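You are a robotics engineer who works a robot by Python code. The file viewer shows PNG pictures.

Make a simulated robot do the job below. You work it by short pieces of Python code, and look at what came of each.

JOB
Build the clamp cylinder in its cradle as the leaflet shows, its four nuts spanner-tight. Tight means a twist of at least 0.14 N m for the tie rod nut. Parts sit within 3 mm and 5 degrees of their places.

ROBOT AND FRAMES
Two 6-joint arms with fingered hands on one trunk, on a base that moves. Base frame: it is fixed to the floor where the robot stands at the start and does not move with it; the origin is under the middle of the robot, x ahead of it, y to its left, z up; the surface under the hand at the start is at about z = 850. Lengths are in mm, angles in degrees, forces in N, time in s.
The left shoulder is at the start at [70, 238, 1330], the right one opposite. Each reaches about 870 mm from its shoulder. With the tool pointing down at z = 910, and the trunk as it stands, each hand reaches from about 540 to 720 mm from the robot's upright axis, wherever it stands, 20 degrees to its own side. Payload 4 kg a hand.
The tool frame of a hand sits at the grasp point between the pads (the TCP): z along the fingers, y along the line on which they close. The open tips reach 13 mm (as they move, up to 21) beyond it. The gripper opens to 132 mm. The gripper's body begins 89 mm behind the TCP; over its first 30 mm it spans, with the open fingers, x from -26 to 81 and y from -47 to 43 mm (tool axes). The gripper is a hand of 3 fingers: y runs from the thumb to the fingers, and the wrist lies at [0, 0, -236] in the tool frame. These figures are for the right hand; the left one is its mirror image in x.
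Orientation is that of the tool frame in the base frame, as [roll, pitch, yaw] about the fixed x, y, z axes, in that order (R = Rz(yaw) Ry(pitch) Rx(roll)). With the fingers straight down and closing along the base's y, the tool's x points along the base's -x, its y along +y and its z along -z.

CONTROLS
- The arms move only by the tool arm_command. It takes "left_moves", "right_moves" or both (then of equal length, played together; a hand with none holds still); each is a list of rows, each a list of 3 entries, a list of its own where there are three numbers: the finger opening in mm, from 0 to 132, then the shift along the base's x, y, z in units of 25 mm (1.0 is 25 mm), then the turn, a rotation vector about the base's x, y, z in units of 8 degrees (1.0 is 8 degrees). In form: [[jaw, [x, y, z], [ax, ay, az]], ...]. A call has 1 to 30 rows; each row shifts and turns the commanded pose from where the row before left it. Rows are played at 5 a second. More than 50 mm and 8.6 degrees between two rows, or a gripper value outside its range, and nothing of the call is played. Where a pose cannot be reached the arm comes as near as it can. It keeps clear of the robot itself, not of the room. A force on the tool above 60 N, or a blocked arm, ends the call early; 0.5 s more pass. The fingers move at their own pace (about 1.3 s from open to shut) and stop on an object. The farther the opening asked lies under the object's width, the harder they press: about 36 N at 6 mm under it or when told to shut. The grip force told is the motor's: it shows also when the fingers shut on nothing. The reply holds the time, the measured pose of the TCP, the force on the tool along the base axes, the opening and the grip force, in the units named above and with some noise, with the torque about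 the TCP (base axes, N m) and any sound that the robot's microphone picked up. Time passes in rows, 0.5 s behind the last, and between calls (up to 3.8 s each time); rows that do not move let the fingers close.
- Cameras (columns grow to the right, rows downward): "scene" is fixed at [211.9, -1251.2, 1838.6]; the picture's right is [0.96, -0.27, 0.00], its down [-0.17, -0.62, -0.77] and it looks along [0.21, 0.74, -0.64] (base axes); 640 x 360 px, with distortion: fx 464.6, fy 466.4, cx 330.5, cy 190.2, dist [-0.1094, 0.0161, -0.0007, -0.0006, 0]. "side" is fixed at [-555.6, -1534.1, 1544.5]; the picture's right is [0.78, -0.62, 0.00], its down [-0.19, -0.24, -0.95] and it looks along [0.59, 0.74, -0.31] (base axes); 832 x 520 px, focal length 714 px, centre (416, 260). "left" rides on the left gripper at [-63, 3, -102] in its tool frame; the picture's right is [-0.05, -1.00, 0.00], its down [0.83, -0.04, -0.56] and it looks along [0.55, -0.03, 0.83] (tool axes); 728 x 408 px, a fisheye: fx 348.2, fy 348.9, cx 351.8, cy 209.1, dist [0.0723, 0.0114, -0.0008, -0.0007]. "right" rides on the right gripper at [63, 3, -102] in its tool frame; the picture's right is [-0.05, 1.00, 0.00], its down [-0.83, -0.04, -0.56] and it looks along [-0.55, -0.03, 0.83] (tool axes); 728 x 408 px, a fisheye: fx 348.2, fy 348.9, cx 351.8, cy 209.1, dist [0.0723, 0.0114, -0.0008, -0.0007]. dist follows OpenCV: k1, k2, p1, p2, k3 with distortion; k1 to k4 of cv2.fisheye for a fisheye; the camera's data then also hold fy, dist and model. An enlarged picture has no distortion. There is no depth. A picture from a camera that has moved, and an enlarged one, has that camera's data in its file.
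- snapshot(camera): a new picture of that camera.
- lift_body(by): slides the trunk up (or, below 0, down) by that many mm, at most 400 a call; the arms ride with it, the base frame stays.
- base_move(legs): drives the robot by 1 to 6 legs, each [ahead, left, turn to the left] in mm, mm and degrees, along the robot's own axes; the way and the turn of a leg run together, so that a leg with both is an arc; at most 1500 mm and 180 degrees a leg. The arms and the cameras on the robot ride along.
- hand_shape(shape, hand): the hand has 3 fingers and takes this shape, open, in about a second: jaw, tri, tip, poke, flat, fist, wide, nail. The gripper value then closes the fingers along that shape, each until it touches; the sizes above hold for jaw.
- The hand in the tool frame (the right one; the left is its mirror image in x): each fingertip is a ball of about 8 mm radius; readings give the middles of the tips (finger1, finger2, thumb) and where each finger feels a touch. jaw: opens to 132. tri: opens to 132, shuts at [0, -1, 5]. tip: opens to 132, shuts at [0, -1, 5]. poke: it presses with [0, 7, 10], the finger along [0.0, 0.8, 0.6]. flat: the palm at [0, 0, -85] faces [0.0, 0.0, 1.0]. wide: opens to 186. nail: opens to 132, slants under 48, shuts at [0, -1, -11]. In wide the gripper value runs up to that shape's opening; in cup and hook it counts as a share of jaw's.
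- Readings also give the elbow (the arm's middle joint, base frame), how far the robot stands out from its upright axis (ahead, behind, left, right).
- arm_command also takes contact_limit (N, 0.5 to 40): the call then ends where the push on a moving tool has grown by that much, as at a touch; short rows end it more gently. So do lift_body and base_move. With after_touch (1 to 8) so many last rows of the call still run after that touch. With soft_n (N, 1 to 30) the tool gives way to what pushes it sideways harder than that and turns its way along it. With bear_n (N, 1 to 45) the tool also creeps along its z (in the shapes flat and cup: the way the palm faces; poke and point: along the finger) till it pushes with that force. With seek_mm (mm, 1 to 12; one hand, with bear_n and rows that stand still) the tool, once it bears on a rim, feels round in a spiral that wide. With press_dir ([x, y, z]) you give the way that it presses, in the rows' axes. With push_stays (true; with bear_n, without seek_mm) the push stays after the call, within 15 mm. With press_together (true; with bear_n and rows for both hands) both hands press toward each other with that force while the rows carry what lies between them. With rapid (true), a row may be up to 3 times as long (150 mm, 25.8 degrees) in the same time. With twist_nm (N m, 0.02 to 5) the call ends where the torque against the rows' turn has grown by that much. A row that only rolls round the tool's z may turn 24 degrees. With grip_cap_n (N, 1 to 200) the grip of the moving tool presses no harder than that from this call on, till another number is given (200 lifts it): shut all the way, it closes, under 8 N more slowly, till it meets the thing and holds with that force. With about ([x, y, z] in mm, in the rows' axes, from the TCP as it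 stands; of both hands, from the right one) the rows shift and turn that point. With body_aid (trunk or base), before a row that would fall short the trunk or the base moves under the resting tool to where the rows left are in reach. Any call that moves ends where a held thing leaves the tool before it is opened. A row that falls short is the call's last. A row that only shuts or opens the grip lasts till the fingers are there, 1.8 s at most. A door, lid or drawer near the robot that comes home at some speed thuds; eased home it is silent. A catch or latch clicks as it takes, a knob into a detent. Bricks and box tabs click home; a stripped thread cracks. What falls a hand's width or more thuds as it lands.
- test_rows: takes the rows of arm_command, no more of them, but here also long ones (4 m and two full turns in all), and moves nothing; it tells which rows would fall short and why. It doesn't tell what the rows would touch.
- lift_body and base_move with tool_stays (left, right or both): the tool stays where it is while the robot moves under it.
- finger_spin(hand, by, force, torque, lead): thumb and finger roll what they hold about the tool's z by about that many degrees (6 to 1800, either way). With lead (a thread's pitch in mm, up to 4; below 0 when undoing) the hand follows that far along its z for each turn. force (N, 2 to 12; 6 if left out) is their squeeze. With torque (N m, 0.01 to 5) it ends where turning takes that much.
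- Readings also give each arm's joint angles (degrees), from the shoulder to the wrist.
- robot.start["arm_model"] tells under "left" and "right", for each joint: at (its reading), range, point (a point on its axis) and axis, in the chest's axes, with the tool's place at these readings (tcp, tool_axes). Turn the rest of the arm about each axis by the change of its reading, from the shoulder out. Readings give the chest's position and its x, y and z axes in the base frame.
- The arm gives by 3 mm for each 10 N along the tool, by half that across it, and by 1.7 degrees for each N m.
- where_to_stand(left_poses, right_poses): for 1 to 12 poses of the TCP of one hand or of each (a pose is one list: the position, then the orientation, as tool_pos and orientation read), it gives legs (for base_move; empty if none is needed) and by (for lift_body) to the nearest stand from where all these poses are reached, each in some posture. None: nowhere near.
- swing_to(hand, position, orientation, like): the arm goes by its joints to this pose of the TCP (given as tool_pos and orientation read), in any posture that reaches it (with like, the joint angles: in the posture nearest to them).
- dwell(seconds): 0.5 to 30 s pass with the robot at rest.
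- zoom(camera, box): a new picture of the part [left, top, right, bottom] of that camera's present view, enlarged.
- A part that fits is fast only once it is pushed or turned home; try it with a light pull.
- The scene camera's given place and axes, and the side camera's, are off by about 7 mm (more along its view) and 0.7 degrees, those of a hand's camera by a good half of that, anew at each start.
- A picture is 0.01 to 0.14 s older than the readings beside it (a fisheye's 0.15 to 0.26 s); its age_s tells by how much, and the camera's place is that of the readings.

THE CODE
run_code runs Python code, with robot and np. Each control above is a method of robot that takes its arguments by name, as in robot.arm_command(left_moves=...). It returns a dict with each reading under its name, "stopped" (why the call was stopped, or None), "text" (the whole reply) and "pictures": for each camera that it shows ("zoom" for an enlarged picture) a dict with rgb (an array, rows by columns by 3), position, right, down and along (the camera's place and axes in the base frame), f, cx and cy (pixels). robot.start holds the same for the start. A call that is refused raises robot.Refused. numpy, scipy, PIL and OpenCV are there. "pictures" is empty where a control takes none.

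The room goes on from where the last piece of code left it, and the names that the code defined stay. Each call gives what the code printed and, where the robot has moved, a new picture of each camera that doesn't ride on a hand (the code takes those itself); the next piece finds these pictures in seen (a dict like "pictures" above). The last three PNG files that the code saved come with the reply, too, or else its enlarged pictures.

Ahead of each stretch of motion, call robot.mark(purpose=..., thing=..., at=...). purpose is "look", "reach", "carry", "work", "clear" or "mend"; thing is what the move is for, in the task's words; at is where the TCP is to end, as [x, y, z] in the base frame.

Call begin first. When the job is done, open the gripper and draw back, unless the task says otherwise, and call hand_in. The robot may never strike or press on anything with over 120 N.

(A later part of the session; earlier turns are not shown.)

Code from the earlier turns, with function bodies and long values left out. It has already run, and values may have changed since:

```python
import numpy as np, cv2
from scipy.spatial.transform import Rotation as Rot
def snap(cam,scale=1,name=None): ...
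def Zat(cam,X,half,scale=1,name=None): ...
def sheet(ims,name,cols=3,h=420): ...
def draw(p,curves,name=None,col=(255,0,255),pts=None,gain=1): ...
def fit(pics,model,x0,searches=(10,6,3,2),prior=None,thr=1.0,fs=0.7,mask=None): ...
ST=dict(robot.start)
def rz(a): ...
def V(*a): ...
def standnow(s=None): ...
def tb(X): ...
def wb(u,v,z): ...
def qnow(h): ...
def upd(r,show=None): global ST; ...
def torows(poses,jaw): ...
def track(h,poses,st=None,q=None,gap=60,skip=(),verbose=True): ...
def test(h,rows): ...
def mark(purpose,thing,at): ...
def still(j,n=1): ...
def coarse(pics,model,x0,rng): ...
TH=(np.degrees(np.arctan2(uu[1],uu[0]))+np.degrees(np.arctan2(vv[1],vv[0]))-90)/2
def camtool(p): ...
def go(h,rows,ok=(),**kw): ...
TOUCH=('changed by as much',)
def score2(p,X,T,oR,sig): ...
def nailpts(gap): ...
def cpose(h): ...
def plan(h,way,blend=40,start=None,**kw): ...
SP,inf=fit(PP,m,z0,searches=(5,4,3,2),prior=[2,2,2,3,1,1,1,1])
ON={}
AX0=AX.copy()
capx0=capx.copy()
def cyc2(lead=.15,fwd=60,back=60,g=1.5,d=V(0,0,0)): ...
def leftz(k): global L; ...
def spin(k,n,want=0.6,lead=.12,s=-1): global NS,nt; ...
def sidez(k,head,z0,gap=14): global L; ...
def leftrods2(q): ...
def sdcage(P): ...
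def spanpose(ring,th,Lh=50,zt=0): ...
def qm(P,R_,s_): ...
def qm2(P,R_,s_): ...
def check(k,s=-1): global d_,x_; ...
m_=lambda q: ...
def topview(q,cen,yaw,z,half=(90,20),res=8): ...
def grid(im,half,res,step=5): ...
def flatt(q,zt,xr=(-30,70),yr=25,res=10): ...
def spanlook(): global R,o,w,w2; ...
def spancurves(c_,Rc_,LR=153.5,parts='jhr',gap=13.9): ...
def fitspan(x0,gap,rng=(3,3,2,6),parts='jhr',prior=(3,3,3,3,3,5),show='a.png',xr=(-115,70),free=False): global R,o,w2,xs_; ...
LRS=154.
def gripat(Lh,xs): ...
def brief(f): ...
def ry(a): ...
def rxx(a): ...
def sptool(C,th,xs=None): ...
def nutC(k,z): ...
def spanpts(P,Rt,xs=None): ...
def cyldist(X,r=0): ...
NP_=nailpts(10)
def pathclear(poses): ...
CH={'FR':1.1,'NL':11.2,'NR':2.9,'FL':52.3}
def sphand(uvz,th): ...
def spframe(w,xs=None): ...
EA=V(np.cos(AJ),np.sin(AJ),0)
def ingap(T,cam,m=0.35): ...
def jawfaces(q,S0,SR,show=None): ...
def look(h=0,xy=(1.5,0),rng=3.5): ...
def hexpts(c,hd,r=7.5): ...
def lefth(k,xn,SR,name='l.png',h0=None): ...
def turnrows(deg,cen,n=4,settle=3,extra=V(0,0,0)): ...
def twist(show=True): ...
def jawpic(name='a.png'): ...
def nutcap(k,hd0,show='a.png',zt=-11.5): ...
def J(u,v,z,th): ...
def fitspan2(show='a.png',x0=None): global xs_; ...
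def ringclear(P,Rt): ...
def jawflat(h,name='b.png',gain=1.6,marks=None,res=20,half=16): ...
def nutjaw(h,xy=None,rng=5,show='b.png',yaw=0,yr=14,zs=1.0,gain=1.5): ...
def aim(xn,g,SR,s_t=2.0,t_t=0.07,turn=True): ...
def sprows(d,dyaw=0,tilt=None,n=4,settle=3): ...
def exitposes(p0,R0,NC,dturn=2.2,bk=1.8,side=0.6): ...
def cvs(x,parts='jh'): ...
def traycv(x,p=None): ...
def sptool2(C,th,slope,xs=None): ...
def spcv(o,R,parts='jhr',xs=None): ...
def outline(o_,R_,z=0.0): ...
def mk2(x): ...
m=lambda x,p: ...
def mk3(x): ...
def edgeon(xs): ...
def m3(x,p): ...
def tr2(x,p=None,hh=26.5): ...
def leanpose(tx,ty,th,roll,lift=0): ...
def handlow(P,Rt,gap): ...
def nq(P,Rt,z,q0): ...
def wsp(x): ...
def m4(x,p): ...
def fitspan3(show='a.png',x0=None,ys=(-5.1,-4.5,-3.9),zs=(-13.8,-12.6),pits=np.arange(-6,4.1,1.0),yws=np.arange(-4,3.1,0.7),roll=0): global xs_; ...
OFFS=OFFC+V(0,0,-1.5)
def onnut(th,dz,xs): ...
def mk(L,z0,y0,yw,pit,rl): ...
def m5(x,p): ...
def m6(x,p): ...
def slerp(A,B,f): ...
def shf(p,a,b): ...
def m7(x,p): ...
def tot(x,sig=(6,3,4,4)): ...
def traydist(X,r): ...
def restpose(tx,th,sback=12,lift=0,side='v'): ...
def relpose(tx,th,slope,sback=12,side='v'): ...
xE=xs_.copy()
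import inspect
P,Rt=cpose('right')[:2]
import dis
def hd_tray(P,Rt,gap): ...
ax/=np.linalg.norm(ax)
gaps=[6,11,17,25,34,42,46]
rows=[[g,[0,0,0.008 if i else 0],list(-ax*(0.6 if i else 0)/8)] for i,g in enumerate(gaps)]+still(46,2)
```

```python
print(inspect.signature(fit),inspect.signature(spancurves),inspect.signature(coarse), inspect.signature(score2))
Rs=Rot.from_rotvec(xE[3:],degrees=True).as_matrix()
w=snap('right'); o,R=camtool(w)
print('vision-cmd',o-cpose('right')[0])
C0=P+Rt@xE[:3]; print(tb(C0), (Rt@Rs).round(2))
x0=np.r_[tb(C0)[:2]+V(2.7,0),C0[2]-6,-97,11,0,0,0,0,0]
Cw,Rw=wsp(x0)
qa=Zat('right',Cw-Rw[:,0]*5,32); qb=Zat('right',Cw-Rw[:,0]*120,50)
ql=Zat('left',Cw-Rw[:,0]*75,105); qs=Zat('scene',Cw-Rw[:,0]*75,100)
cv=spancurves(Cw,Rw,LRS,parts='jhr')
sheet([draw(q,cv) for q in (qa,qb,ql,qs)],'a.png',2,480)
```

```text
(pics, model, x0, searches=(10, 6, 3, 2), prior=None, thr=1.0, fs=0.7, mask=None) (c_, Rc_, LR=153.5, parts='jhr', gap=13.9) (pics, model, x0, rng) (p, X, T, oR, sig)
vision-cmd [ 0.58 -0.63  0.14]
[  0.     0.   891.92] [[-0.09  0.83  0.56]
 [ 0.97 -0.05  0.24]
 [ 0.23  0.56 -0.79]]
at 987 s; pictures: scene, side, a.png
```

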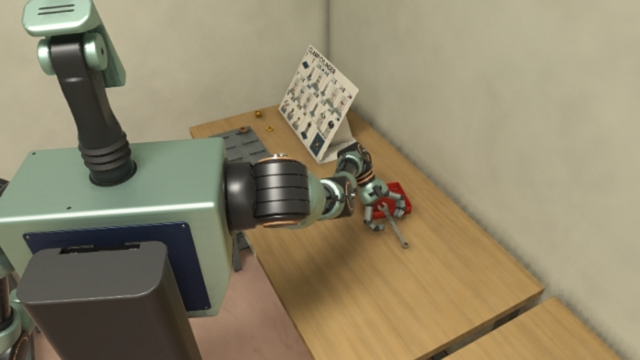

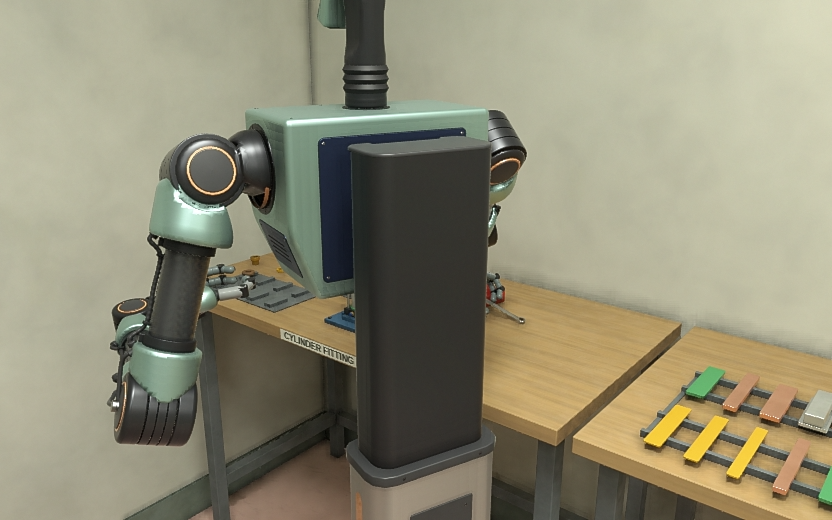

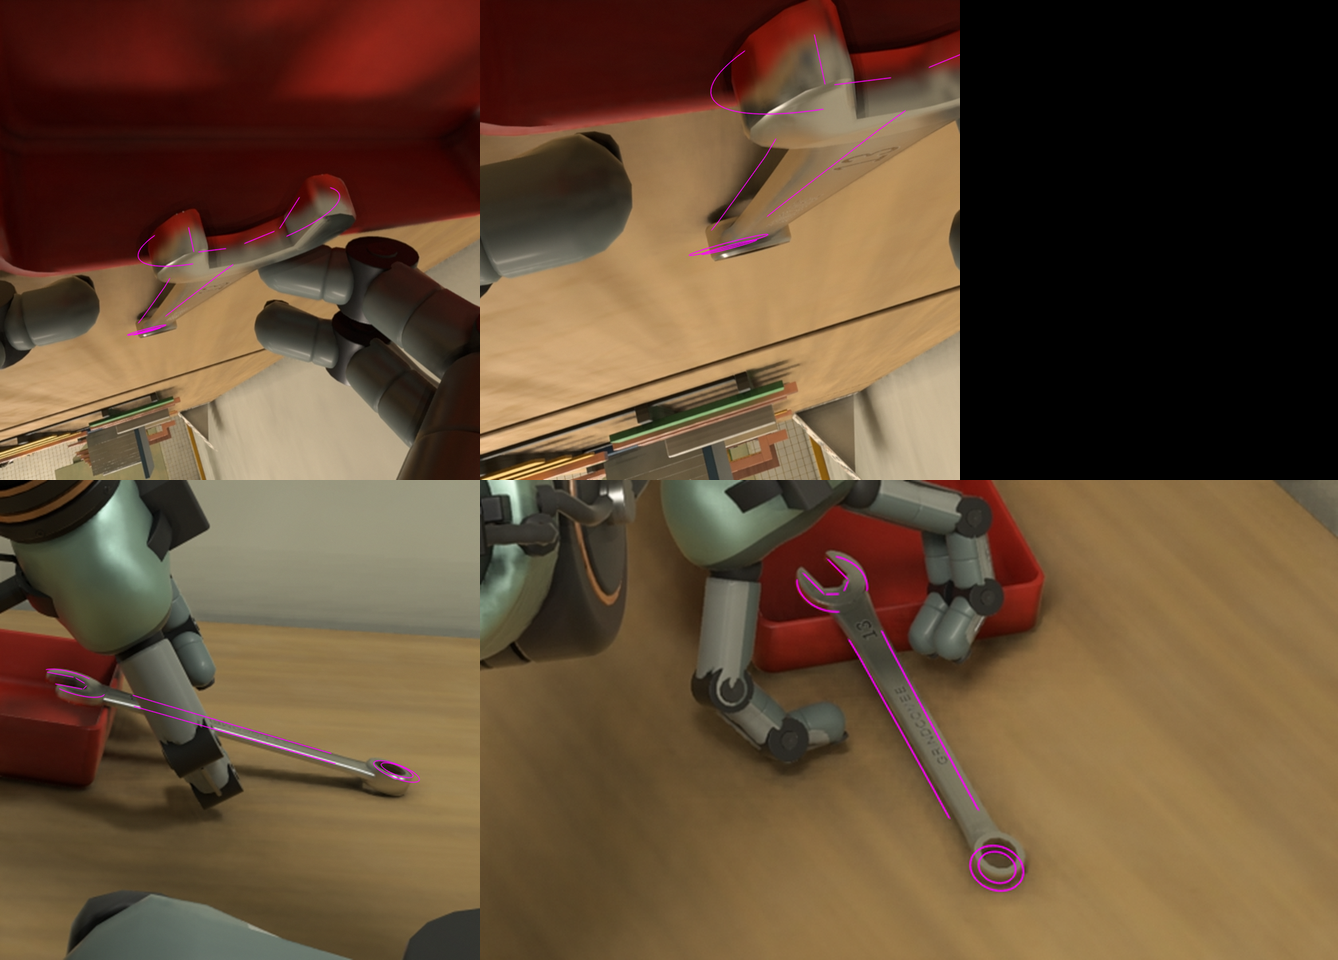

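```python
import types
def names_of(co):
    s=set(i.argval for i in dis.get_instructions(co) if i.opname in('LOAD_GLOBAL','LOAD_NAME'))
    for c_ in co.co_consts:
        if isinstance(c_,types.CodeType): s|=names_of(c_)
    return s
USED={}
for n_,f_ in list(globals().items()):
    if isinstance(f_,types.FunctionType) and f_.__globals__ is globals():
        for k_ in names_of(f_.__code__):
            if k_ in globals() and not callable(globals()[k_]) and not isinstance(globals()[k_],types.ModuleType): USED.setdefault(k_,[]).append(n_)
for k_ in sorted(USED): print(k_,USED[k_][:6])
dis.dis(tb); dis.dis(wb); print(TH)
```

```text
A ['meas_rod']
A4 ['meas_rod']
AM ['fk']
AX ['cagem', 'rodxy', 'atcage', 'cage0', 'cagepics', 'meas_ring']
AX0 ['setbody', 'joint']
B ['meas_rod']
B4 ['meas_rod']
BASE ['snap', 'Zat', 'upd']
BCH ['bluem']
BODY ['joint']
BOXS ['seetop', 'joint', 'seetop2']
C0 ['tb', 'wb', 'clear', 'jointpath', 'matclear', 'body']
CAL ['pose', 'bundle', 'upd', 'camtool', 'shift_tool']
CAPO ['capframe', 'topcurves', 'joint', 'seetop2', 'leftrods2']
CAPR ['capnow']
CAPT ['topcurves']
CH ['lefth']
CORN ['cagem', 'asm', 'asm2', 'asm3', 'asmL', 'asmL2']
EA ['ingap', 'nutjaw', 'jawfaces', 'aim', 'lefth', 'jawflat']
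EB ['ingap', 'nutjaw', 'jawfaces', 'aim', 'lefth']
EXTRA ['bundle']
FIX ['bundle', 'addfix']
JA ['spancurves', 'nutjaw']
L ['joint', 'leftrods', 'capcheck', 'leftz', 'sidez', 'leftrods2']
LIM ['margin', 'qual', 'qpos']
LM ['observe']
LOG ['upd', 'stlog', 'three']
LROD ['rodtool', 'meas_rod']
LRS ['fitspan', 'fitspan2', 'cvs', 'spcv', 'outline', 'm4']
NA ['strokes', 'nutdepth', 'spin']
NC ['twist', 'nutcap']
NP_ ['pathclear']
NRAD ['nutjaw', 'nutcap', 'jawflat']
NS ['check', 'spin']
NT ['nutpose', 'picknut']
NUT ['nutyy']
NUTR ['heldnut', 'picknut']
OBS ['ob', 'bundle', 'addfix', 'observe', 'prune']
OFF ['rodtool', 'meas_rod', 'carryring', 'tube_fixed']
OFFC ['J', 'nutpose', 'seetop2', 'cyldist']
OFFM ['toring']
ON ['topcurves', 'others', 'seeside', 'joint', 'seetop2', 'leftrods']
OS ['tot']
PARTS ['clear']
PHI ['yyof', 'bear']
PS ['tot']
PT ['bundle', 'addfix', 'observe', 'prune', 'cage0', 'asm']
P_ ['joint', 'check', 'spin', 'sidez']
R ['m', 'meas_ring', 'ring_vs_rod', 'part_vs_rod', 'tube_both', 'part_vs_axis']
R0 ['tubeto', 'Rmid']
R0T ['ik']
RD ['down', 'vert']
RF ['leanR', 'locate', 'nailgrasp', 'toring', 'ringintool', 'sdring']
RIBS ['matclear']
RODS ['seetop', 'seeside', 'heldnut', 'joint', 'seetop2', 'capcheck']
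ROOM ['clear', 'jointpath', 'ringclear']
RP ['Rmid']
Rb ['f', 'inv', 'leanpose', 'restpose', 'traydist']
Rc ['capnow', 'tipsm']
Rs ['leanpose', 'relpose']
Rt ['tubeto']
Rw ['tipm']
SHAPE ['armspheres']
SLE ['slvmod']
SP ['m_']
SSIG ['bundle']
ST ['toolpose', 'tips', 'standnow', 'qnow', 'upd', 'drivecheck']
STACK ['asm']
STN ['pose', 'bundle', 'resect', 'locate', 'shift_tool', 'carrystn']
STUB ['meas_rod']
TH ['tb', 'wb', 'tiltR', 'stand', 'clear', 'jointpath']
TIP ['tipm', 'tipsil']
TL_ ['tubemod', 'tube_fixed', 'tube_both']
TOUCH ['picknut', 'slidenut']
TRh ['f', 'restpose', 'traydist']
TRz ['leanpose']
Z0 ['check']
ZC ['cagem', 'cage0', 'cagepics', 'asm', 'ring_vs_rod', 'part_vs_rod']
ZCT ['nutclear', 'capframe', 'others', 'lowcurves', 'seetop', 'seeside']
ZG2 ['asmL2']
ZR ['carryring', 'ring_vs_rod', 'slide_on', 'part_vs_rod', 'nutclear', 'lefth']
ZT ['cagem', 'atcage', 'cagepics', 'asm', 'ring_vs_rod', 'part_vs_rod']
ZTU ['asm2']
bot ['tubeto']
bt ['tubeto']
c ['meas_ring', 'ring_vs_rod', 'part_vs_rod', 'part_vs_axis', 'capnow', 'tipsm']
cT ['f', 'leanpose', 'restpose', 'traydist']
capx ['cagem', 'rodxy', 'asm', 'asm2', 'asm3', 'asm4']
capx0 ['setbody']
crad ['cradnear', 'cradtop']
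ims ['run']
nt ['spin']
nutp ['onnut']
o ['m', 'meas_ring', 'ring_vs_rod', 'part_vs_rod', 'tube_both', 'part_vs_axis']
p ['meas_ring', 'ring_vs_rod', 'part_vs_rod', 'tube_both', 'part_vs_axis']
p0 ['tubeto']
p1 ['capnow']
pics ['meas_ring', 'ring_vs_rod', 'part_vs_rod', 'tube_both', 'part_vs_axis', 'capnow']
picsL ['capnow']
pn ['picknut']
qa ['m3', 'm7']
qd ['m4', 'm7']
ql ['m3', 'm4', 'm6', 'm7']
resL ['bestL']
ring_n ['ring_vs_rod', 'part_vs_rod', 'part_vs_axis']
rn ['rodtool', 'meas_rod']
robot ['zoom', 'snap', 'Z', 'test', 'play', 'mark']
roll ['cycle', 'cyc2']
rt ['rodtool', 'meas_rod']
st ['nq']
station ['wrap', 'Zat', 'upd', 'locate', 'carrystn']
tip ['meas_rod']
w ['spanlook']
w2 ['spanlook']
x ['meas_ring', 'ringintool', 'finalring', 'carryring', 'ring_vs_rod', 'slide_on']
x1 ['capnow']
xE ['leanpose']
xR ['f', 'restpose']
x_ ['check']
xn ['picknut', 'closenut', 'slidenut']
xs_ ['look', 'sptool', 'spanpts', 'sphand', 'spframe', 'sprows']
y ['ms', 'meas_rod', 'tube_fixed']
yb ['inv', 'bodynow']
zt ['cycle', 'cyc2']
 39           RESUME                   0
              LOAD_GLOBAL              1 (rz + NULL)
              LOAD_GLOBAL              2 (TH)
              CALL                     1
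              LOAD_ATTR                4 (T)
              LOAD_GLOBAL              6 (np)
              LOAD_ATTR                9 (asarray + NULL|self)
              LOAD_FAST                0 (X)
              LOAD_GLOBAL             10 (float)
              CALL                     2
              LOAD_GLOBAL             13 (V + NULL)
              LOAD_GLOBAL             14 (C0)
              LOAD_CONST               1 (0)
              BINARY_SUBSCR
              LOAD_GLOBAL             14 (C0)
              LOAD_CONST               2 (1)
              BINARY_SUBSCR
              LOAD_CONST               1 (0)
              CALL                     3
              BINARY_OP               10 (-)
              BINARY_OP                4 (@)
              RETURN_VALUE
 40           RESUME                   0
              LOAD_GLOBAL              1 (rz + NULL)
              LOAD_GLOBAL              2 (TH)
              CALL                     1
              LOAD_GLOBAL              5 (V + NULL)
              LOAD_FAST_LOAD_FAST      1 (u, v)
              LOAD_FAST                2 (z)
              CALL                     3
              BINARY_OP                4 (@)
              LOAD_GLOBAL              5 (V + NULL)
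              LOAD_GLOBAL              6 (C0)
              LOAD_CONST               1 (0)
              BINARY_SUBSCR
              LOAD_GLOBAL              6 (C0)
              LOAD_CONST               2 (1)
              BINARY_SUBSCR
              LOAD_CONST               1 (0)
              CALL                     3
              BINARY_OP                0 (+)
              RETURN_VALUE
12.504363621704059
at 987 s; pictures: none, as the robot has not moved
```

```python
C0=(V(661.9,-329.0,0)-rz(TH)@V(253.77,-227.23,0))
print(C0, tb(V(38.8,-717.6,0)), tb(V(663.9,-327.2,865.9)))
for n_,v_ in list(globals().items()):
    if isinstance(v_,(np.ndarray,list,tuple)):
        try:
            a_=np.asarray(v_,float).ravel()
            if 2<=len(a_)<=8 and np.abs(a_[:2]-C0[:2]).max()<0.3: print(n_,a_)
        except Exception: pass
print(tb(np.r_[AX0[:2],0]) if np.ndim(AX0)==1 else AX0, capx0, tb(nutC('NR',1039)), tb(SP[:3]))
```

```text
[ 364.95 -162.1     0.  ] [-438.69 -471.7     0.  ] [ 256.11 -225.91  865.9 ]
C0 [ 364.95 -162.1     0.  ]
xg [ 365.05 -162.21  895.21    0.26   -0.01   26.49   19.74    3.15]
want [ 364.95 -162.11 1042.  ]
Pend [ 364.95 -162.11 1106.  ]
AX0 [ 364.95 -162.11]
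capx0 [ 364.95 -162.11  866.15    0.15    0.09   12.64]
[-0. -0.  0.] [ 364.95 -162.11  866.15    0.15    0.09   12.64] [ -21.91  -22.48 1039.  ] [  57.76 -517.36  862.62]
at 987 s; pictures: none, as the robot has not moved
```

```python
C0=np.array(AX0[:2],float).copy(); C0_SAVE=C0.copy()
Cl=P+Rt@xE[:3]
x0=np.r_[tb(Cl)[:2]+V(2.7,0),Cl[2]-5,-96,11,0,0,0,0,0]
print(x0)
Cw,Rw=wsp(x0)
qa=Zat('right',Cw-Rw[:,0]*5,26); qb=Zat('right',Cw-Rw[:,0]*140,40)
ql=Zat('left',Cw-Rw[:,0]*75,105); qs=Zat('scene',Cw-Rw[:,0]*75,100)
def mfl(x,p):
    C,Rw=wsp(x)
    if p is ql: return [c+x[6]*V(-0.2,0.98,0)+V(0,0,x[7]) for c in spancurves(C,Rw,LRS,parts='r')+spancurves(C,Rw,LRS,parts='j')[-2:]]
    if p is qs: return [c+x[8]*V(0.96,-0.27,0)+x[9]*V(0.27,0.96,0) for c in spancurves(C,Rw,LRS,parts='jhr')]
    if p is qb: return spancurves(C,Rw,LRS,parts='h')
    return spancurves(C,Rw,LRS,parts='j')
sheet([draw(q,mfl(x0,q)) for q in (qa,qb,ql,qs)],'a.png',2,480)
```

```text
[ 256.54 -166.45  886.92  -96.     11.      0.      0.      0.      0.      0.  ]
at 987 s; pictures: a.png
```

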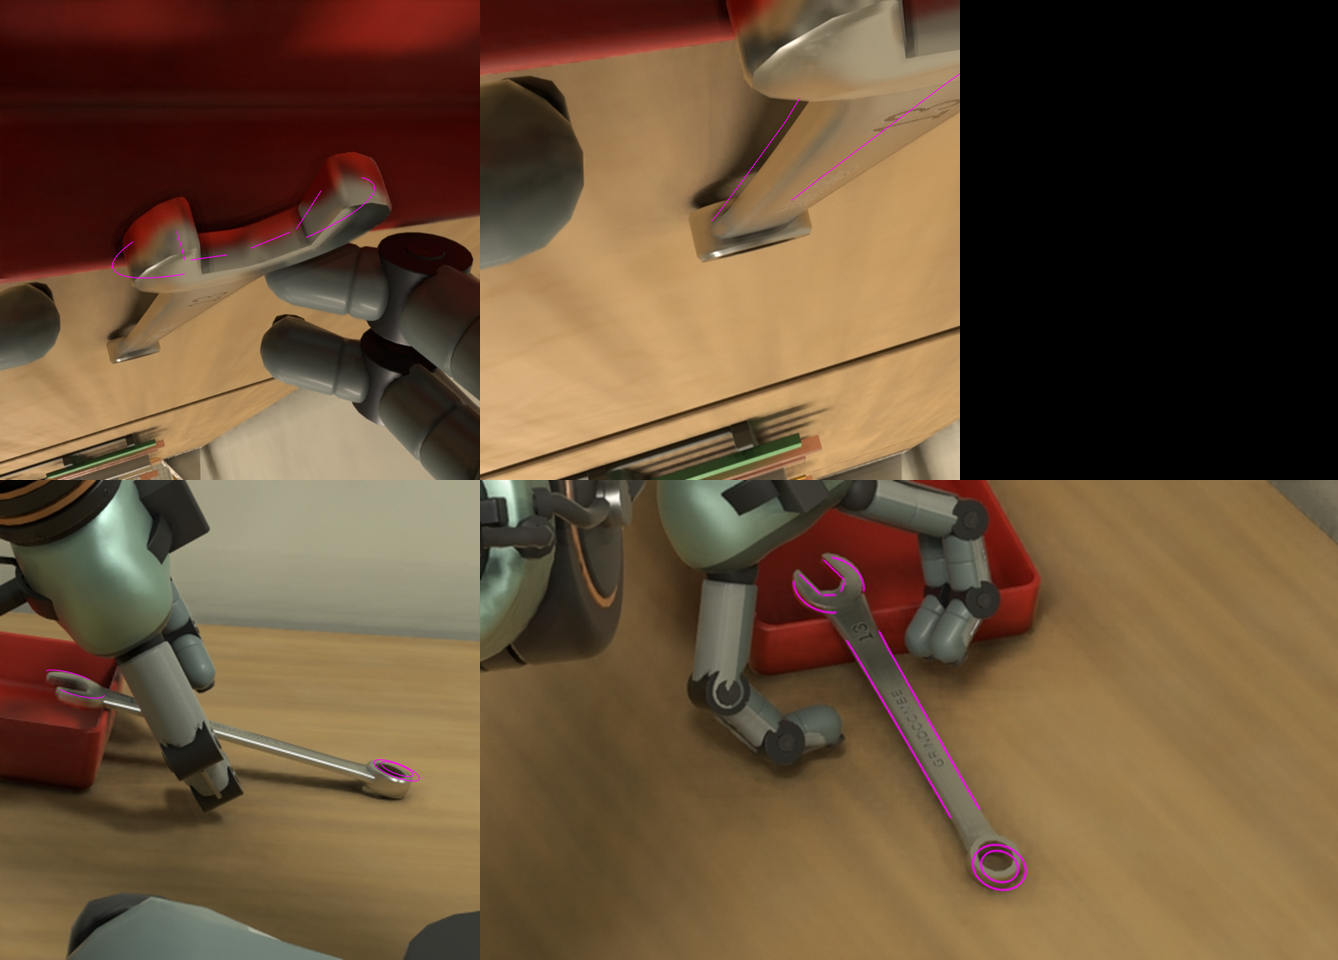

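```python
x0=np.r_[257.8,-166.5,888.0,-95.6,11.3,0,0,0,0,0]
xf,inf=fit([qa,qb,ql,qs],mfl,x0,searches=(12,8,5,3),prior=(2,2,2,1.5,1,2,4,4,4,4))
print(xf.round(2),inf['med'])
sheet([draw(q,mfl(xf,q)) for q in (qa,qb,ql,qs)],'a.png',2,480)
```

```text
[ 258.15 -166.09  888.35  -96.05   11.71    0.34   -1.39   -2.18   -1.76    0.12] 0.5657721163640343
at 987 s; pictures: a.png
```

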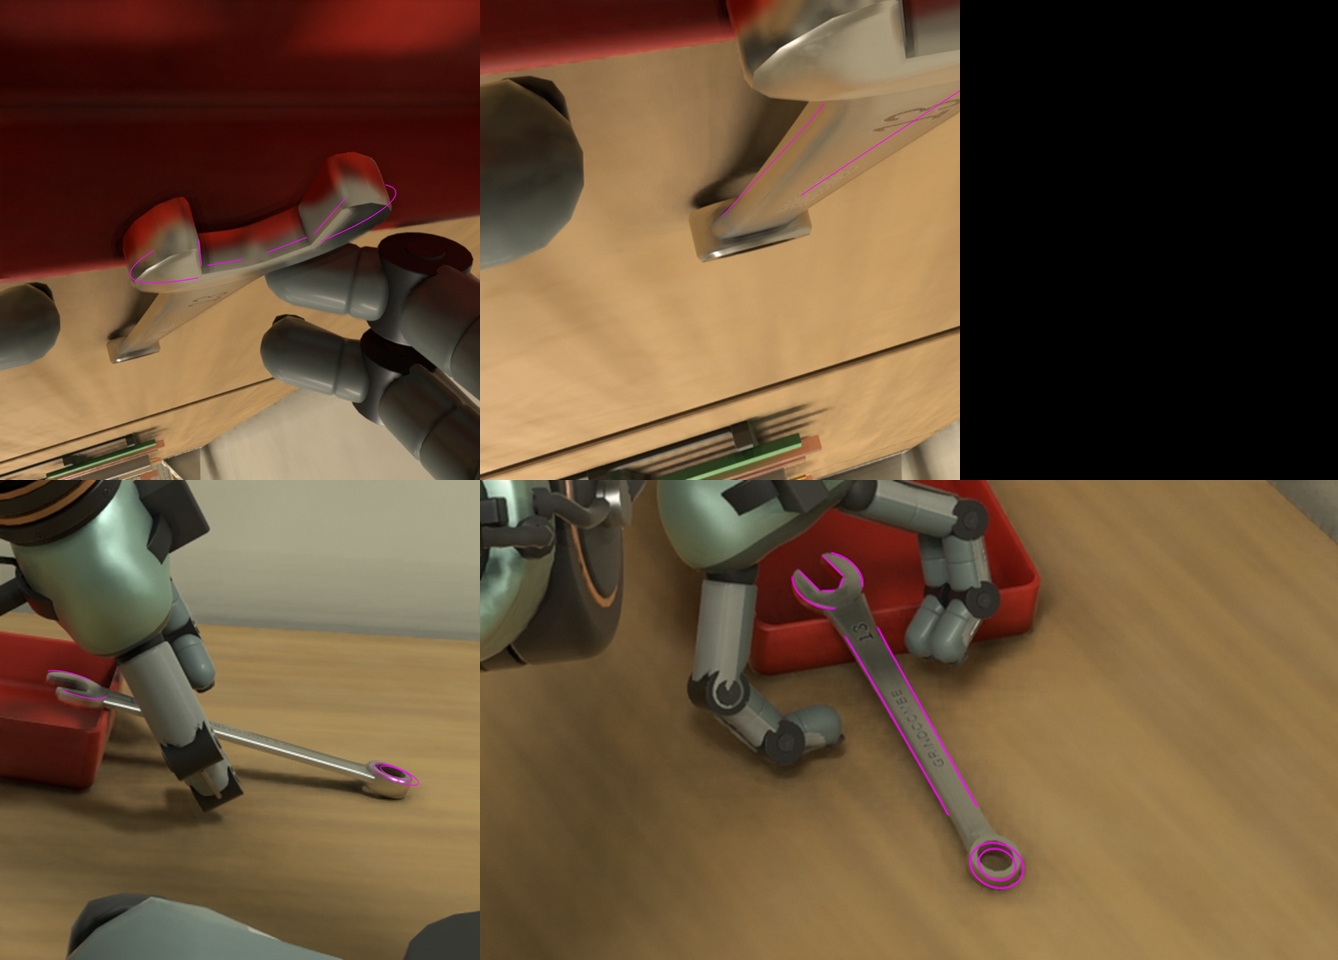

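```python
xl=np.r_[257.8,-166.0,887.6,-95.6,11.2,0]
Cw,Rw=wsp(xl); XG=V(53,-4.2,-13.5)
def spdist(Pp,Rp,gap,Cw,Rw):
    S=nailpts(gap); X=Pp+S[:,:3]@Rp.T; T=(X-Cw)@Rw
    d1=np.linalg.norm(np.maximum(np.abs(T-V(-80,2.7,2.5))-V(70,8.5,2.2),0),axis=1)
    rr=np.maximum(np.hypot(T[:,0]+2,T[:,1]-1)-15.5,0); d2=np.hypot(rr,np.maximum(np.abs(T[:,2]-2.5)-2.5,0))
    return (np.minimum(d1,d2)-S[:,3]).min()
Pa,Ra=cpose('right'); Pg=Cw-Rw@XG-V(0.5,-0.5,0); Rg=Rw.copy()
print(tb(Pa),tb(Pg),np.degrees(Rot.from_matrix(Ra.T@Rg).magnitude()))
N_=11; fs=0.5-0.5*np.cos(np.pi*np.arange(N_+1)/N_)
jw=np.interp(fs,[0,0.6,1],[46,46,30])
poses=[]
for f_,j_ in zip(fs,jw):
    Rp=slerp(Ra,Rg,f_); Pp=Pa+(Pg-Pa)*f_+np.sin(np.pi*f_)*V(0,0,0)
    poses.append((Pp,Rp))
    print('%.2f gap %.0f low %.1f tray %.1f span %.1f'%(f_,j_,handlow(Pp,Rp,j_),hd_tray(Pp,Rp,j_),spdist(Pp,Rp,j_,Cw,Rw)))
rows=torows(poses,list(jw[1:]))
print(len(rows),rows[0],rows[5]); test('right',rows)
```

```text
[ 254.61 -227.2   867.42] [ 256.78 -214.95  864.06] 50.1663236321375
0.00 gap 46 low 6.7 tray 4.0 span 8.7
0.02 gap 46 low 7.1 tray 4.1 span 8.9
0.08 gap 46 low 8.3 tray 4.5 span 9.3
0.17 gap 46 low 9.7 tray 4.9 span 9.9
0.29 gap 46 low 10.8 tray 5.4 span 10.7
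0.43 gap 46 low 12.2 tray 5.9 span 11.6
0.57 gap 46 low 13.8 tray 6.2 span 12.6
0.71 gap 42 low 15.6 tray 6.7 span 11.4
0.83 gap 37 low 16.6 tray 7.1 span 9.8
0.92 gap 33 low 16.8 tray 7.5 span 8.5
0.98 gap 31 low 15.4 tray 7.7 span 7.3
1.00 gap 30 low 14.9 tray 7.8 span 6.8
11 [46.0, [-0.00043204951326515585, 0.01007289240584214, -0.0027236224299122115], [0.10905838733232052, 0.06385540200648504, -0.012615952751807368]] [46.0, [-0.0030358711607777877, 0.07077893301960785, -0.01913800741340765], [0.7663177547438693, 0.44869110474527163, -0.08864818949926406]]
  test: every row is in reach
right fingertips at the last pose, as now bent (base frame): [[692.0, -303.0, 877.0], [695.0, -326.0, 872.0], [631.0, -322.0, 876.0]]
at 987 s; pictures: scene, side
```

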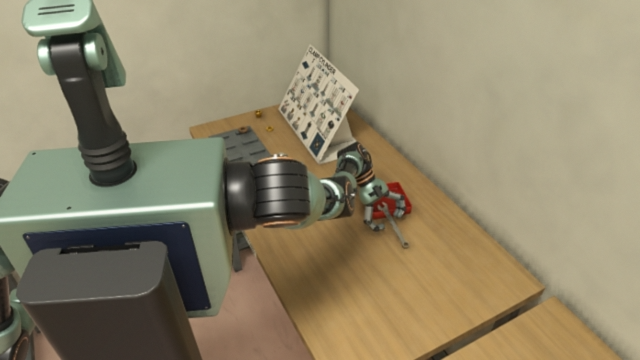

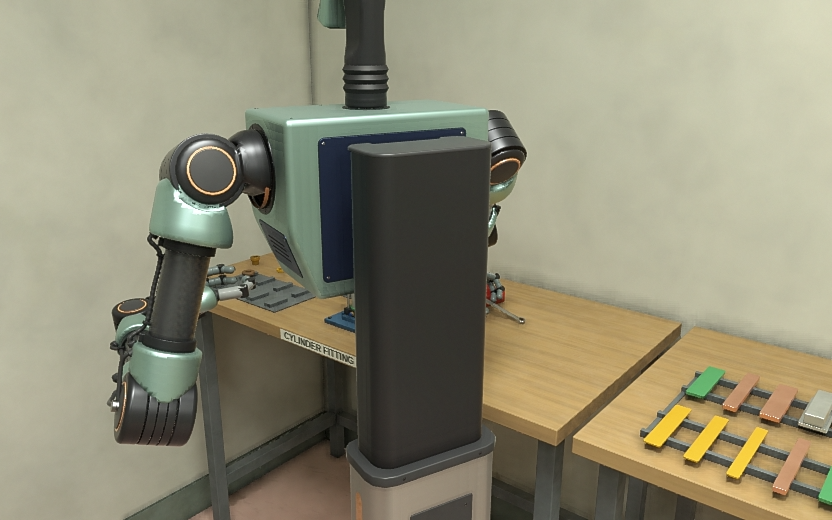

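```python
mark('mend','spanner: grip it square again',Pg)
r=go('right',rows+still(30,3),ok=TOUCH,contact_limit=5)
xs_=np.r_[XG,0,0,0.]
fitspan3('a.png',ys=(-6,-4.5,-3),zs=(-15,-13.5,-12),pits=np.arange(-2,2.1,1.0),yws=np.arange(-2.1,2.2,0.7))
b=Zat('left',Pg,110,1,'b.png')
```

```text
t=990.4 right tb=[ 256.87 -215.11  863.3 ] pos=[662.3, -316.5, 863.3] ori=[-179.8, -11.3, 97.0] F=[-0.3, -0.5, 0.3] T=[0.0, -0.01, 0.02] gap=28.9 grip=0.1 q=[ 12.  46.  68.  51. -76.  58.]
   stopped: None | left_mean force: [-0.13, -0.01, -0.17] | right_mean force: [0.44, 0.07, 0.19] | right joints allow a turn about the tool's z of: [110.0, -230.0]
  spanner in tool [ 51.7   -4.36 -13.68  -0.46  -0.2    0.21] med 0.73 handle middle at the pinch [ -0.   -1.8 -11.4]
at 990 s; pictures: scene, side, a.png, b.png
```

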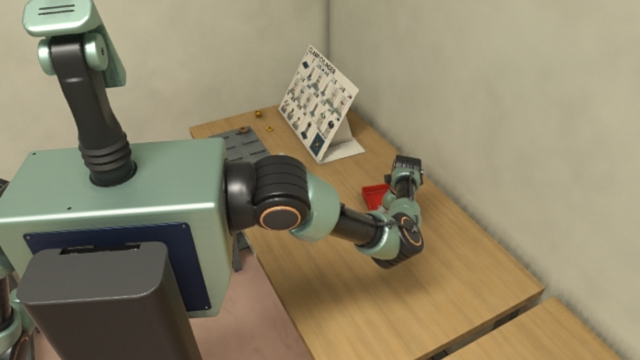

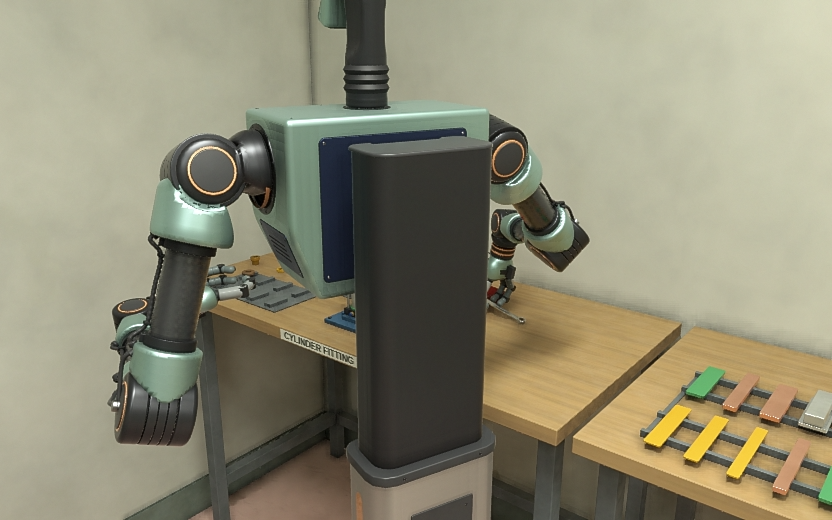

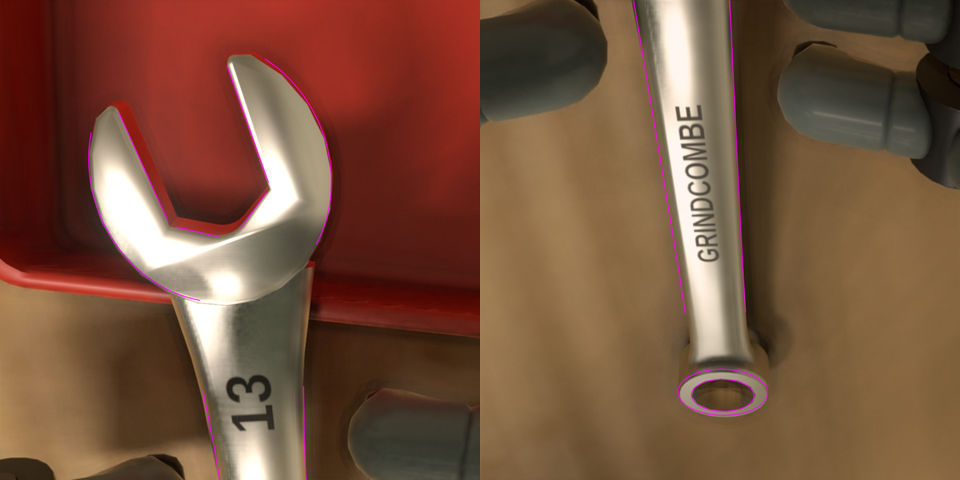

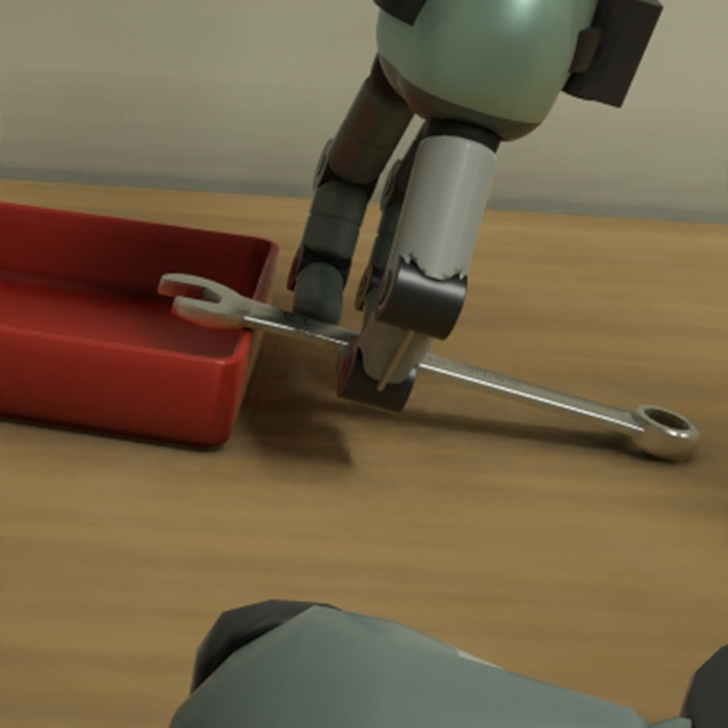

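```python
r=go('right',[[j_,[0,0,0],[0,0,0]] for j_ in (22,16,0)]+still(0,2),ok=TOUCH,grip_cap_n=10)
print(ST['right_fingertips'],ST['right_touch'])
fitspan3('a.png',ys=(-5.1,-4.5,-3.9),zs=(-14.4,-13.6,-12.8),pits=np.arange(-3,3.1,1.0),yws=np.arange(-3.5,2.2,0.7))
```

```text
t=993.4 right tb=[ 256.79 -214.99  863.1 ] pos=[662.2, -316.4, 863.1] ori=[-179.8, -11.3, 97.0] F=[0.6, -0.7, -0.4] T=[0.04, -0.01, 0.03] gap=10.5 grip=9.5 q=[ 12.  46.  68.  51. -76.  58.]
   stopped: None | left_mean force: [0.1, 0.01, -0.16] | right_mean force: [0.08, 0.09, 0.37] | right_touch: [[11.8, 6.6, -11.0], [-10.4, 6.1, -11.0], [0.8, -8.4, -12.8]] | right joints allow a turn about the tool's z of: [110.0, -230.0]
[[11.8, 13.0, -10.7], [-11.9, 11.9, -10.9], [0.3, -13.6, -12.5]] [[11.8, 6.6, -11.0], [-10.4, 6.1, -11.0], [0.8, -8.4, -12.8]]
  spanner in tool [ 51.2   -3.55 -14.16   3.02  -0.14   0.42] med 0.78 handle middle at the pinch [ -0.   -1.4 -11.7]
at 993 s; pictures: scene, side, a.png
```

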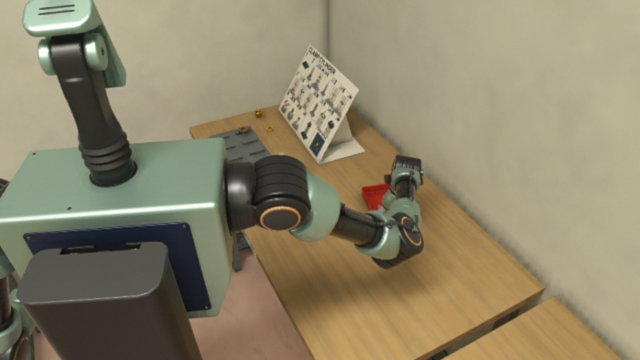

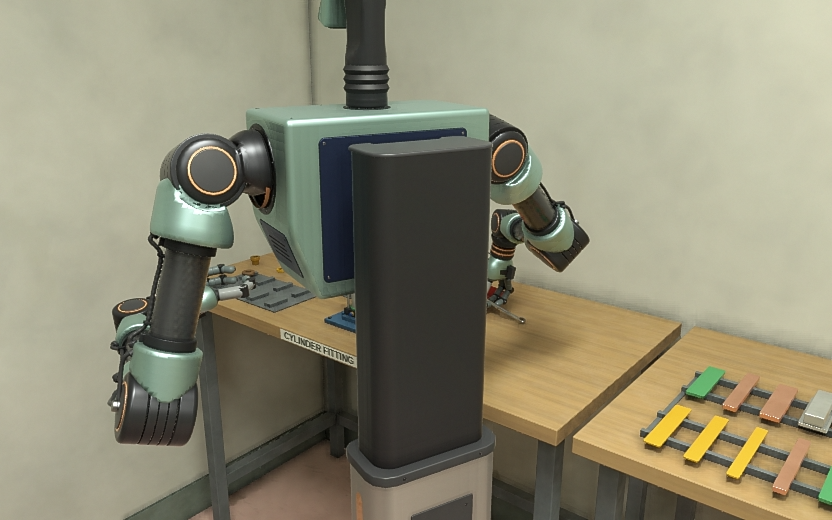

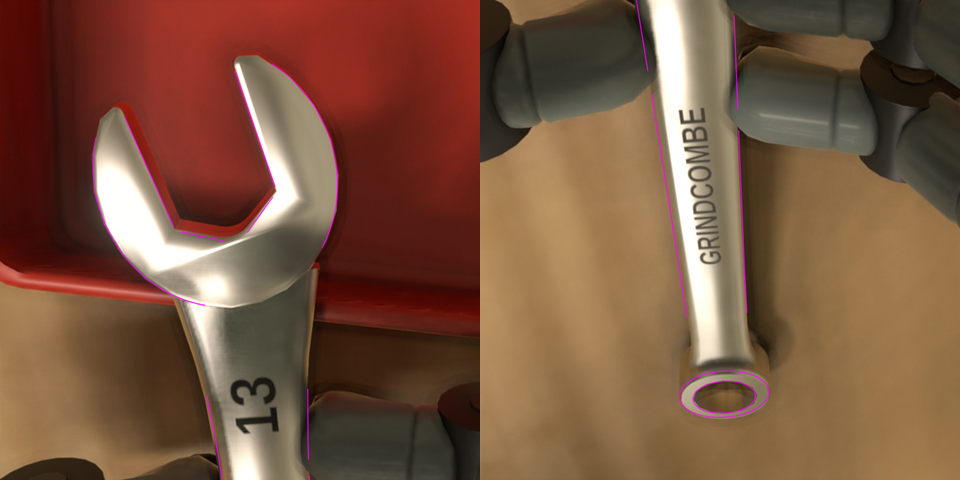

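```python
CH['NR']=16.6; thN=-119.9
xs_[3]=0
def jawdir(th): return rz(TH+th+16.5+180)@V(1,0,0)
Pn,Rn_=sptool(nutC('NR',ON['NR'])+OFFS-15.5*jawdir(thN),thN)
print(tb(Pn), jawdir(thN), (Rn_@Rot.from_rotvec(xs_[3:],degrees=True).as_matrix())@EA)
mark('carry','spanner to the near-right tie rod nut',Pn)
r=robot.lift_body(by=138,tool_stays='left'); upd(r); st=standnow(); print(st,ST['stopped'],ST['right_fingertips'],ST['right_touch'],tb(ST['right_tool_pos']))
fitspan3('a.png',ys=(-5.1,-4.5,-3.9),zs=(-14.4,-13.6,-12.8),pits=np.arange(-4,4.1,1.0),yws=np.arange(-2.1,2.2,0.7))
```

```text
[ -44.98  -83.24 1021.45] [0.02 1.   0.  ] [ 0.02  1.   -0.  ]
   stopped: None | right_touch: [[11.7, 7.4, -11.2], [-10.8, 5.9, -11.1], [0.3, -8.4, -12.8]]
(38.8, -717.6, 81.7, 1492.1) None [[11.8, 13.0, -10.7], [-11.9, 11.9, -10.9], [0.3, -13.6, -12.5]] [[11.7, 7.4, -11.2], [-10.8, 5.9, -11.1], [0.3, -8.4, -12.8]] [ 257.16 -213.33 1001.6 ]
  spanner in tool [ 51.14  -3.78 -15.95  -0.02   1.97   0.26] med 0.99 handle middle at the pinch [  0.1  -1.3 -11.7]
at 996 s; pictures: scene, side, a.png
```

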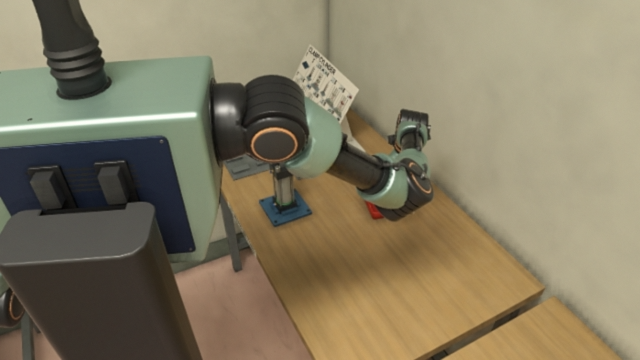

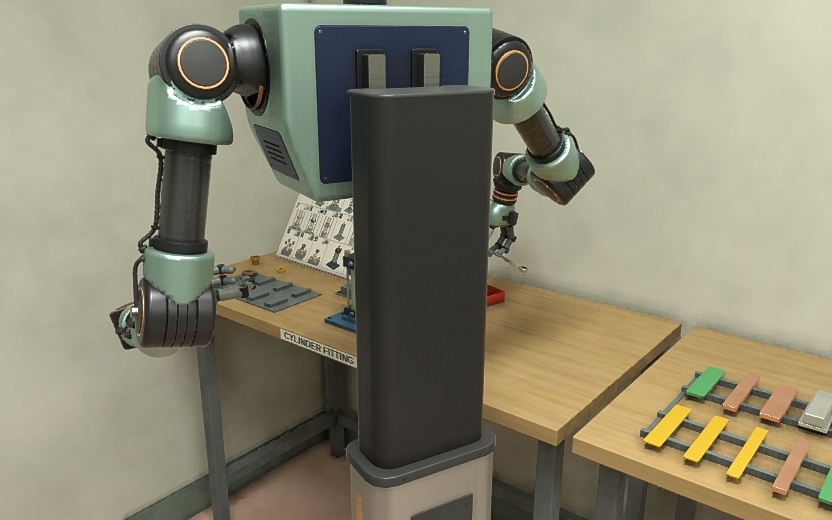

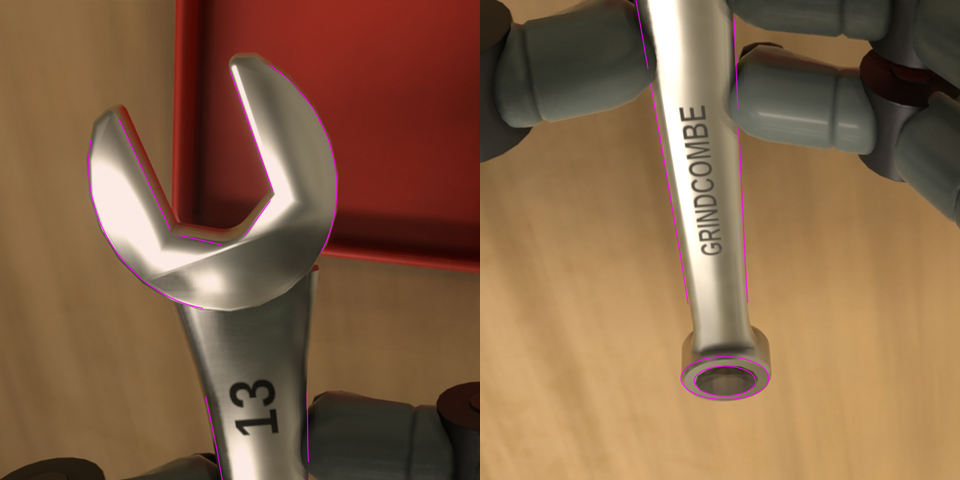

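```python
xs_[3]=0
Pn,Rn_=sptool(nutC('NR',ON['NR'])+OFFS-15.5*jawdir(thN),thN)
way=[J(40,-105,1040,-112),sptool(nutC('NR',ON['NR'])+OFFS-48*jawdir(thN),thN),(Pn,Rn_)]
poses=plan('right',way,blend=25,v=26)
print(len(poses)); pathclear(poses)
track('right',poses)
rows=torows(poses,0); test('right',rows)
# the stroke
for th_ in (-120,-140,-160,-180):
    Pp,Rp=sptool(nutC('NR',ON['NR'])+OFFS,th_); print(th_,tb(Pp).round(),nq(Pp,Rp,st[3],qnow('right')),cyldist(Pp+NP_[:,:3]@Rp.T,NP_[:,3]).round(1))
```

```text
17
  spanner [245 238 222 200 177 155 133 112  93  76  62  52  41  31  16   3   0] 
  fingers [241 234 219 199 178 159 143 127 114 106  98  87  76  71  62  46  38]
  16 rows; q min [   9.   -1.   66.   -1. -110.   57.] max [ 19.  45.  96.  50. -76.  99.] end [  19.   -1.   87.   -1. -108.   99.] margin 4.8 max step 5.5 clear (43, 'prod/cam')
  test: every row is in reach
right fingertips at the last pose, as now bent (base frame): [[355.0, -246.0, 1031.0], [347.0, -268.0, 1032.0], [326.0, -249.0, 1034.0]]
-120 [ -42.  -69. 1022.] [21, -1, 83, -1, -107, 99] 23.6
-140 [ -56.  -58. 1022.] [22, -3, 82, -2, -106, 120] 20.7
-160 [ -66.  -43. 1022.] [24, -5, 80, -3, -105, 140] 18.7
-180 [ -71.  -26. 1022.] [26, -6, 76, -4, -103, 161] 12.9
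at 996 s; pictures: scene, side
```

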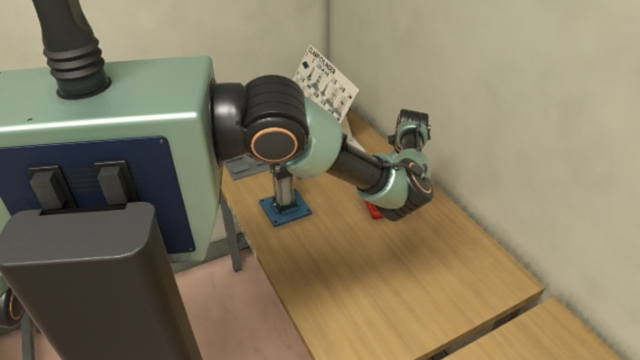

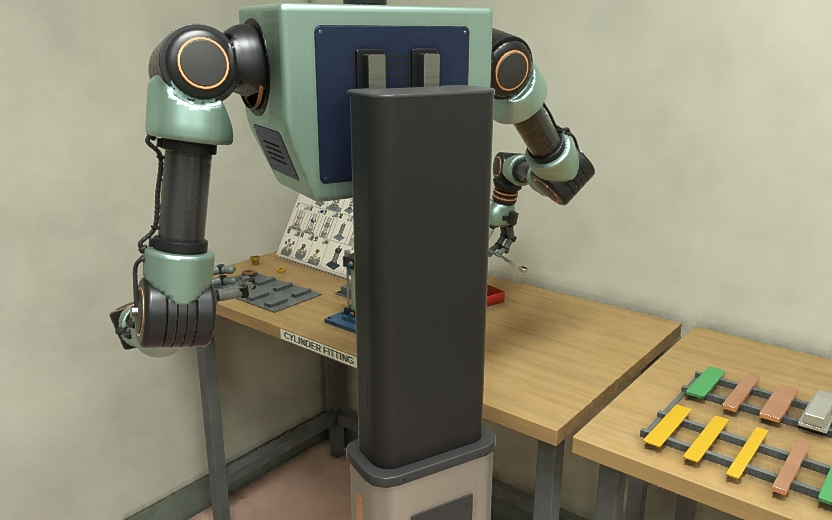

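```python
Pm,Rm=sptool(nutC('NR',ON['NR'])+OFFS-25*jawdir(thN),thN)
way=[J(40,-110,1040,-112),sptool(nutC('NR',ON['NR'])+OFFS-55*jawdir(thN),thN),(Pm,Rm)]
poses=plan('right',way,blend=25,v=26); pathclear(poses)
r=go('right',torows(poses,0),ok=())
d_=Pn-cpose('right')[0]; print(d_)
r=go('right',sprows(d_,n=4),ok=TOUCH,contact_limit=1.5)
fitspan3('a.png',ys=(-5.1,-4.5,-3.9),zs=(-14.4,-13.6,-12.8),pits=np.arange(-1,5.1,1.0),yws=np.arange(-2.1,2.2,0.7)); xs_[3]=0
xn,g,SR=nutjaw(-5,xy=15*EA[:2],rng=4,show='b.png')
lefth('NR',xn,SR,'c.png')
```

```text
spanner [245 238 223 201 179 157 135 115  96  80  67  57  48  38  24  10   5] 
  fingers [241 234 220 200 180 161 145 130 118 110 103  93  83  78  71  55  47]
t=1000.2 right tb=[ -47.18  -91.04 1022.5 ] pos=[338.6, -261.2, 1022.5] ori=[179.9, 2.1, 73.0] F=[0.0, -0.6, -1.4] T=[0.02, -0.01, 0.04] gap=9.8 grip=10.2 q=[  16.   -1.   91.   -1. -109.   99.]
   stopped: None | right_touch: [[12.5, 6.4, -10.8], [-10.9, 6.0, -10.9], [0.0, -7.9, -11.7]] | right joints allow a turn about the tool's z of: [70.0, -270.0]
[-0.02  8.97  0.55]
t=1001.8 right tb=[ -45.41  -85.38 1023.  ] pos=[339.1, -255.3, 1023.0] ori=[179.9, 2.1, 73.0] F=[0.9, -0.4, -0.8] T=[0.05, -0.03, 0.0] gap=9.8 grip=9.3 q=[  18.   -1.   89.   -1. -109.   99.]
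   stopped: None | left_mean force: [-0.02, 0.03, 0.47] | right_mean force: [0.01, 0.22, -0.91] | right_touch: [[11.5, 6.7, -10.9], [-11.2, 5.8, -11.4], [-0.2, -7.6, -12.1]] | right joints allow a turn about the tool's z of: [70.0, -270.0]
  spanner in tool [ 51.62  -3.49 -16.77  -0.33   2.86   0.77] med 0.86 handle middle at the pinch [  0.2  -1.5 -11.7]
  nut: along/across jaws 11.01 0.81 yaw 8.7 under jaws -7.8 tilt [-0.8 -0.1] med 0.88
  left shift [-1.34 -5.45] px/mm 12.363703937579208
at 1002 s; pictures: scene, side, a.png, b.png, c.png
```

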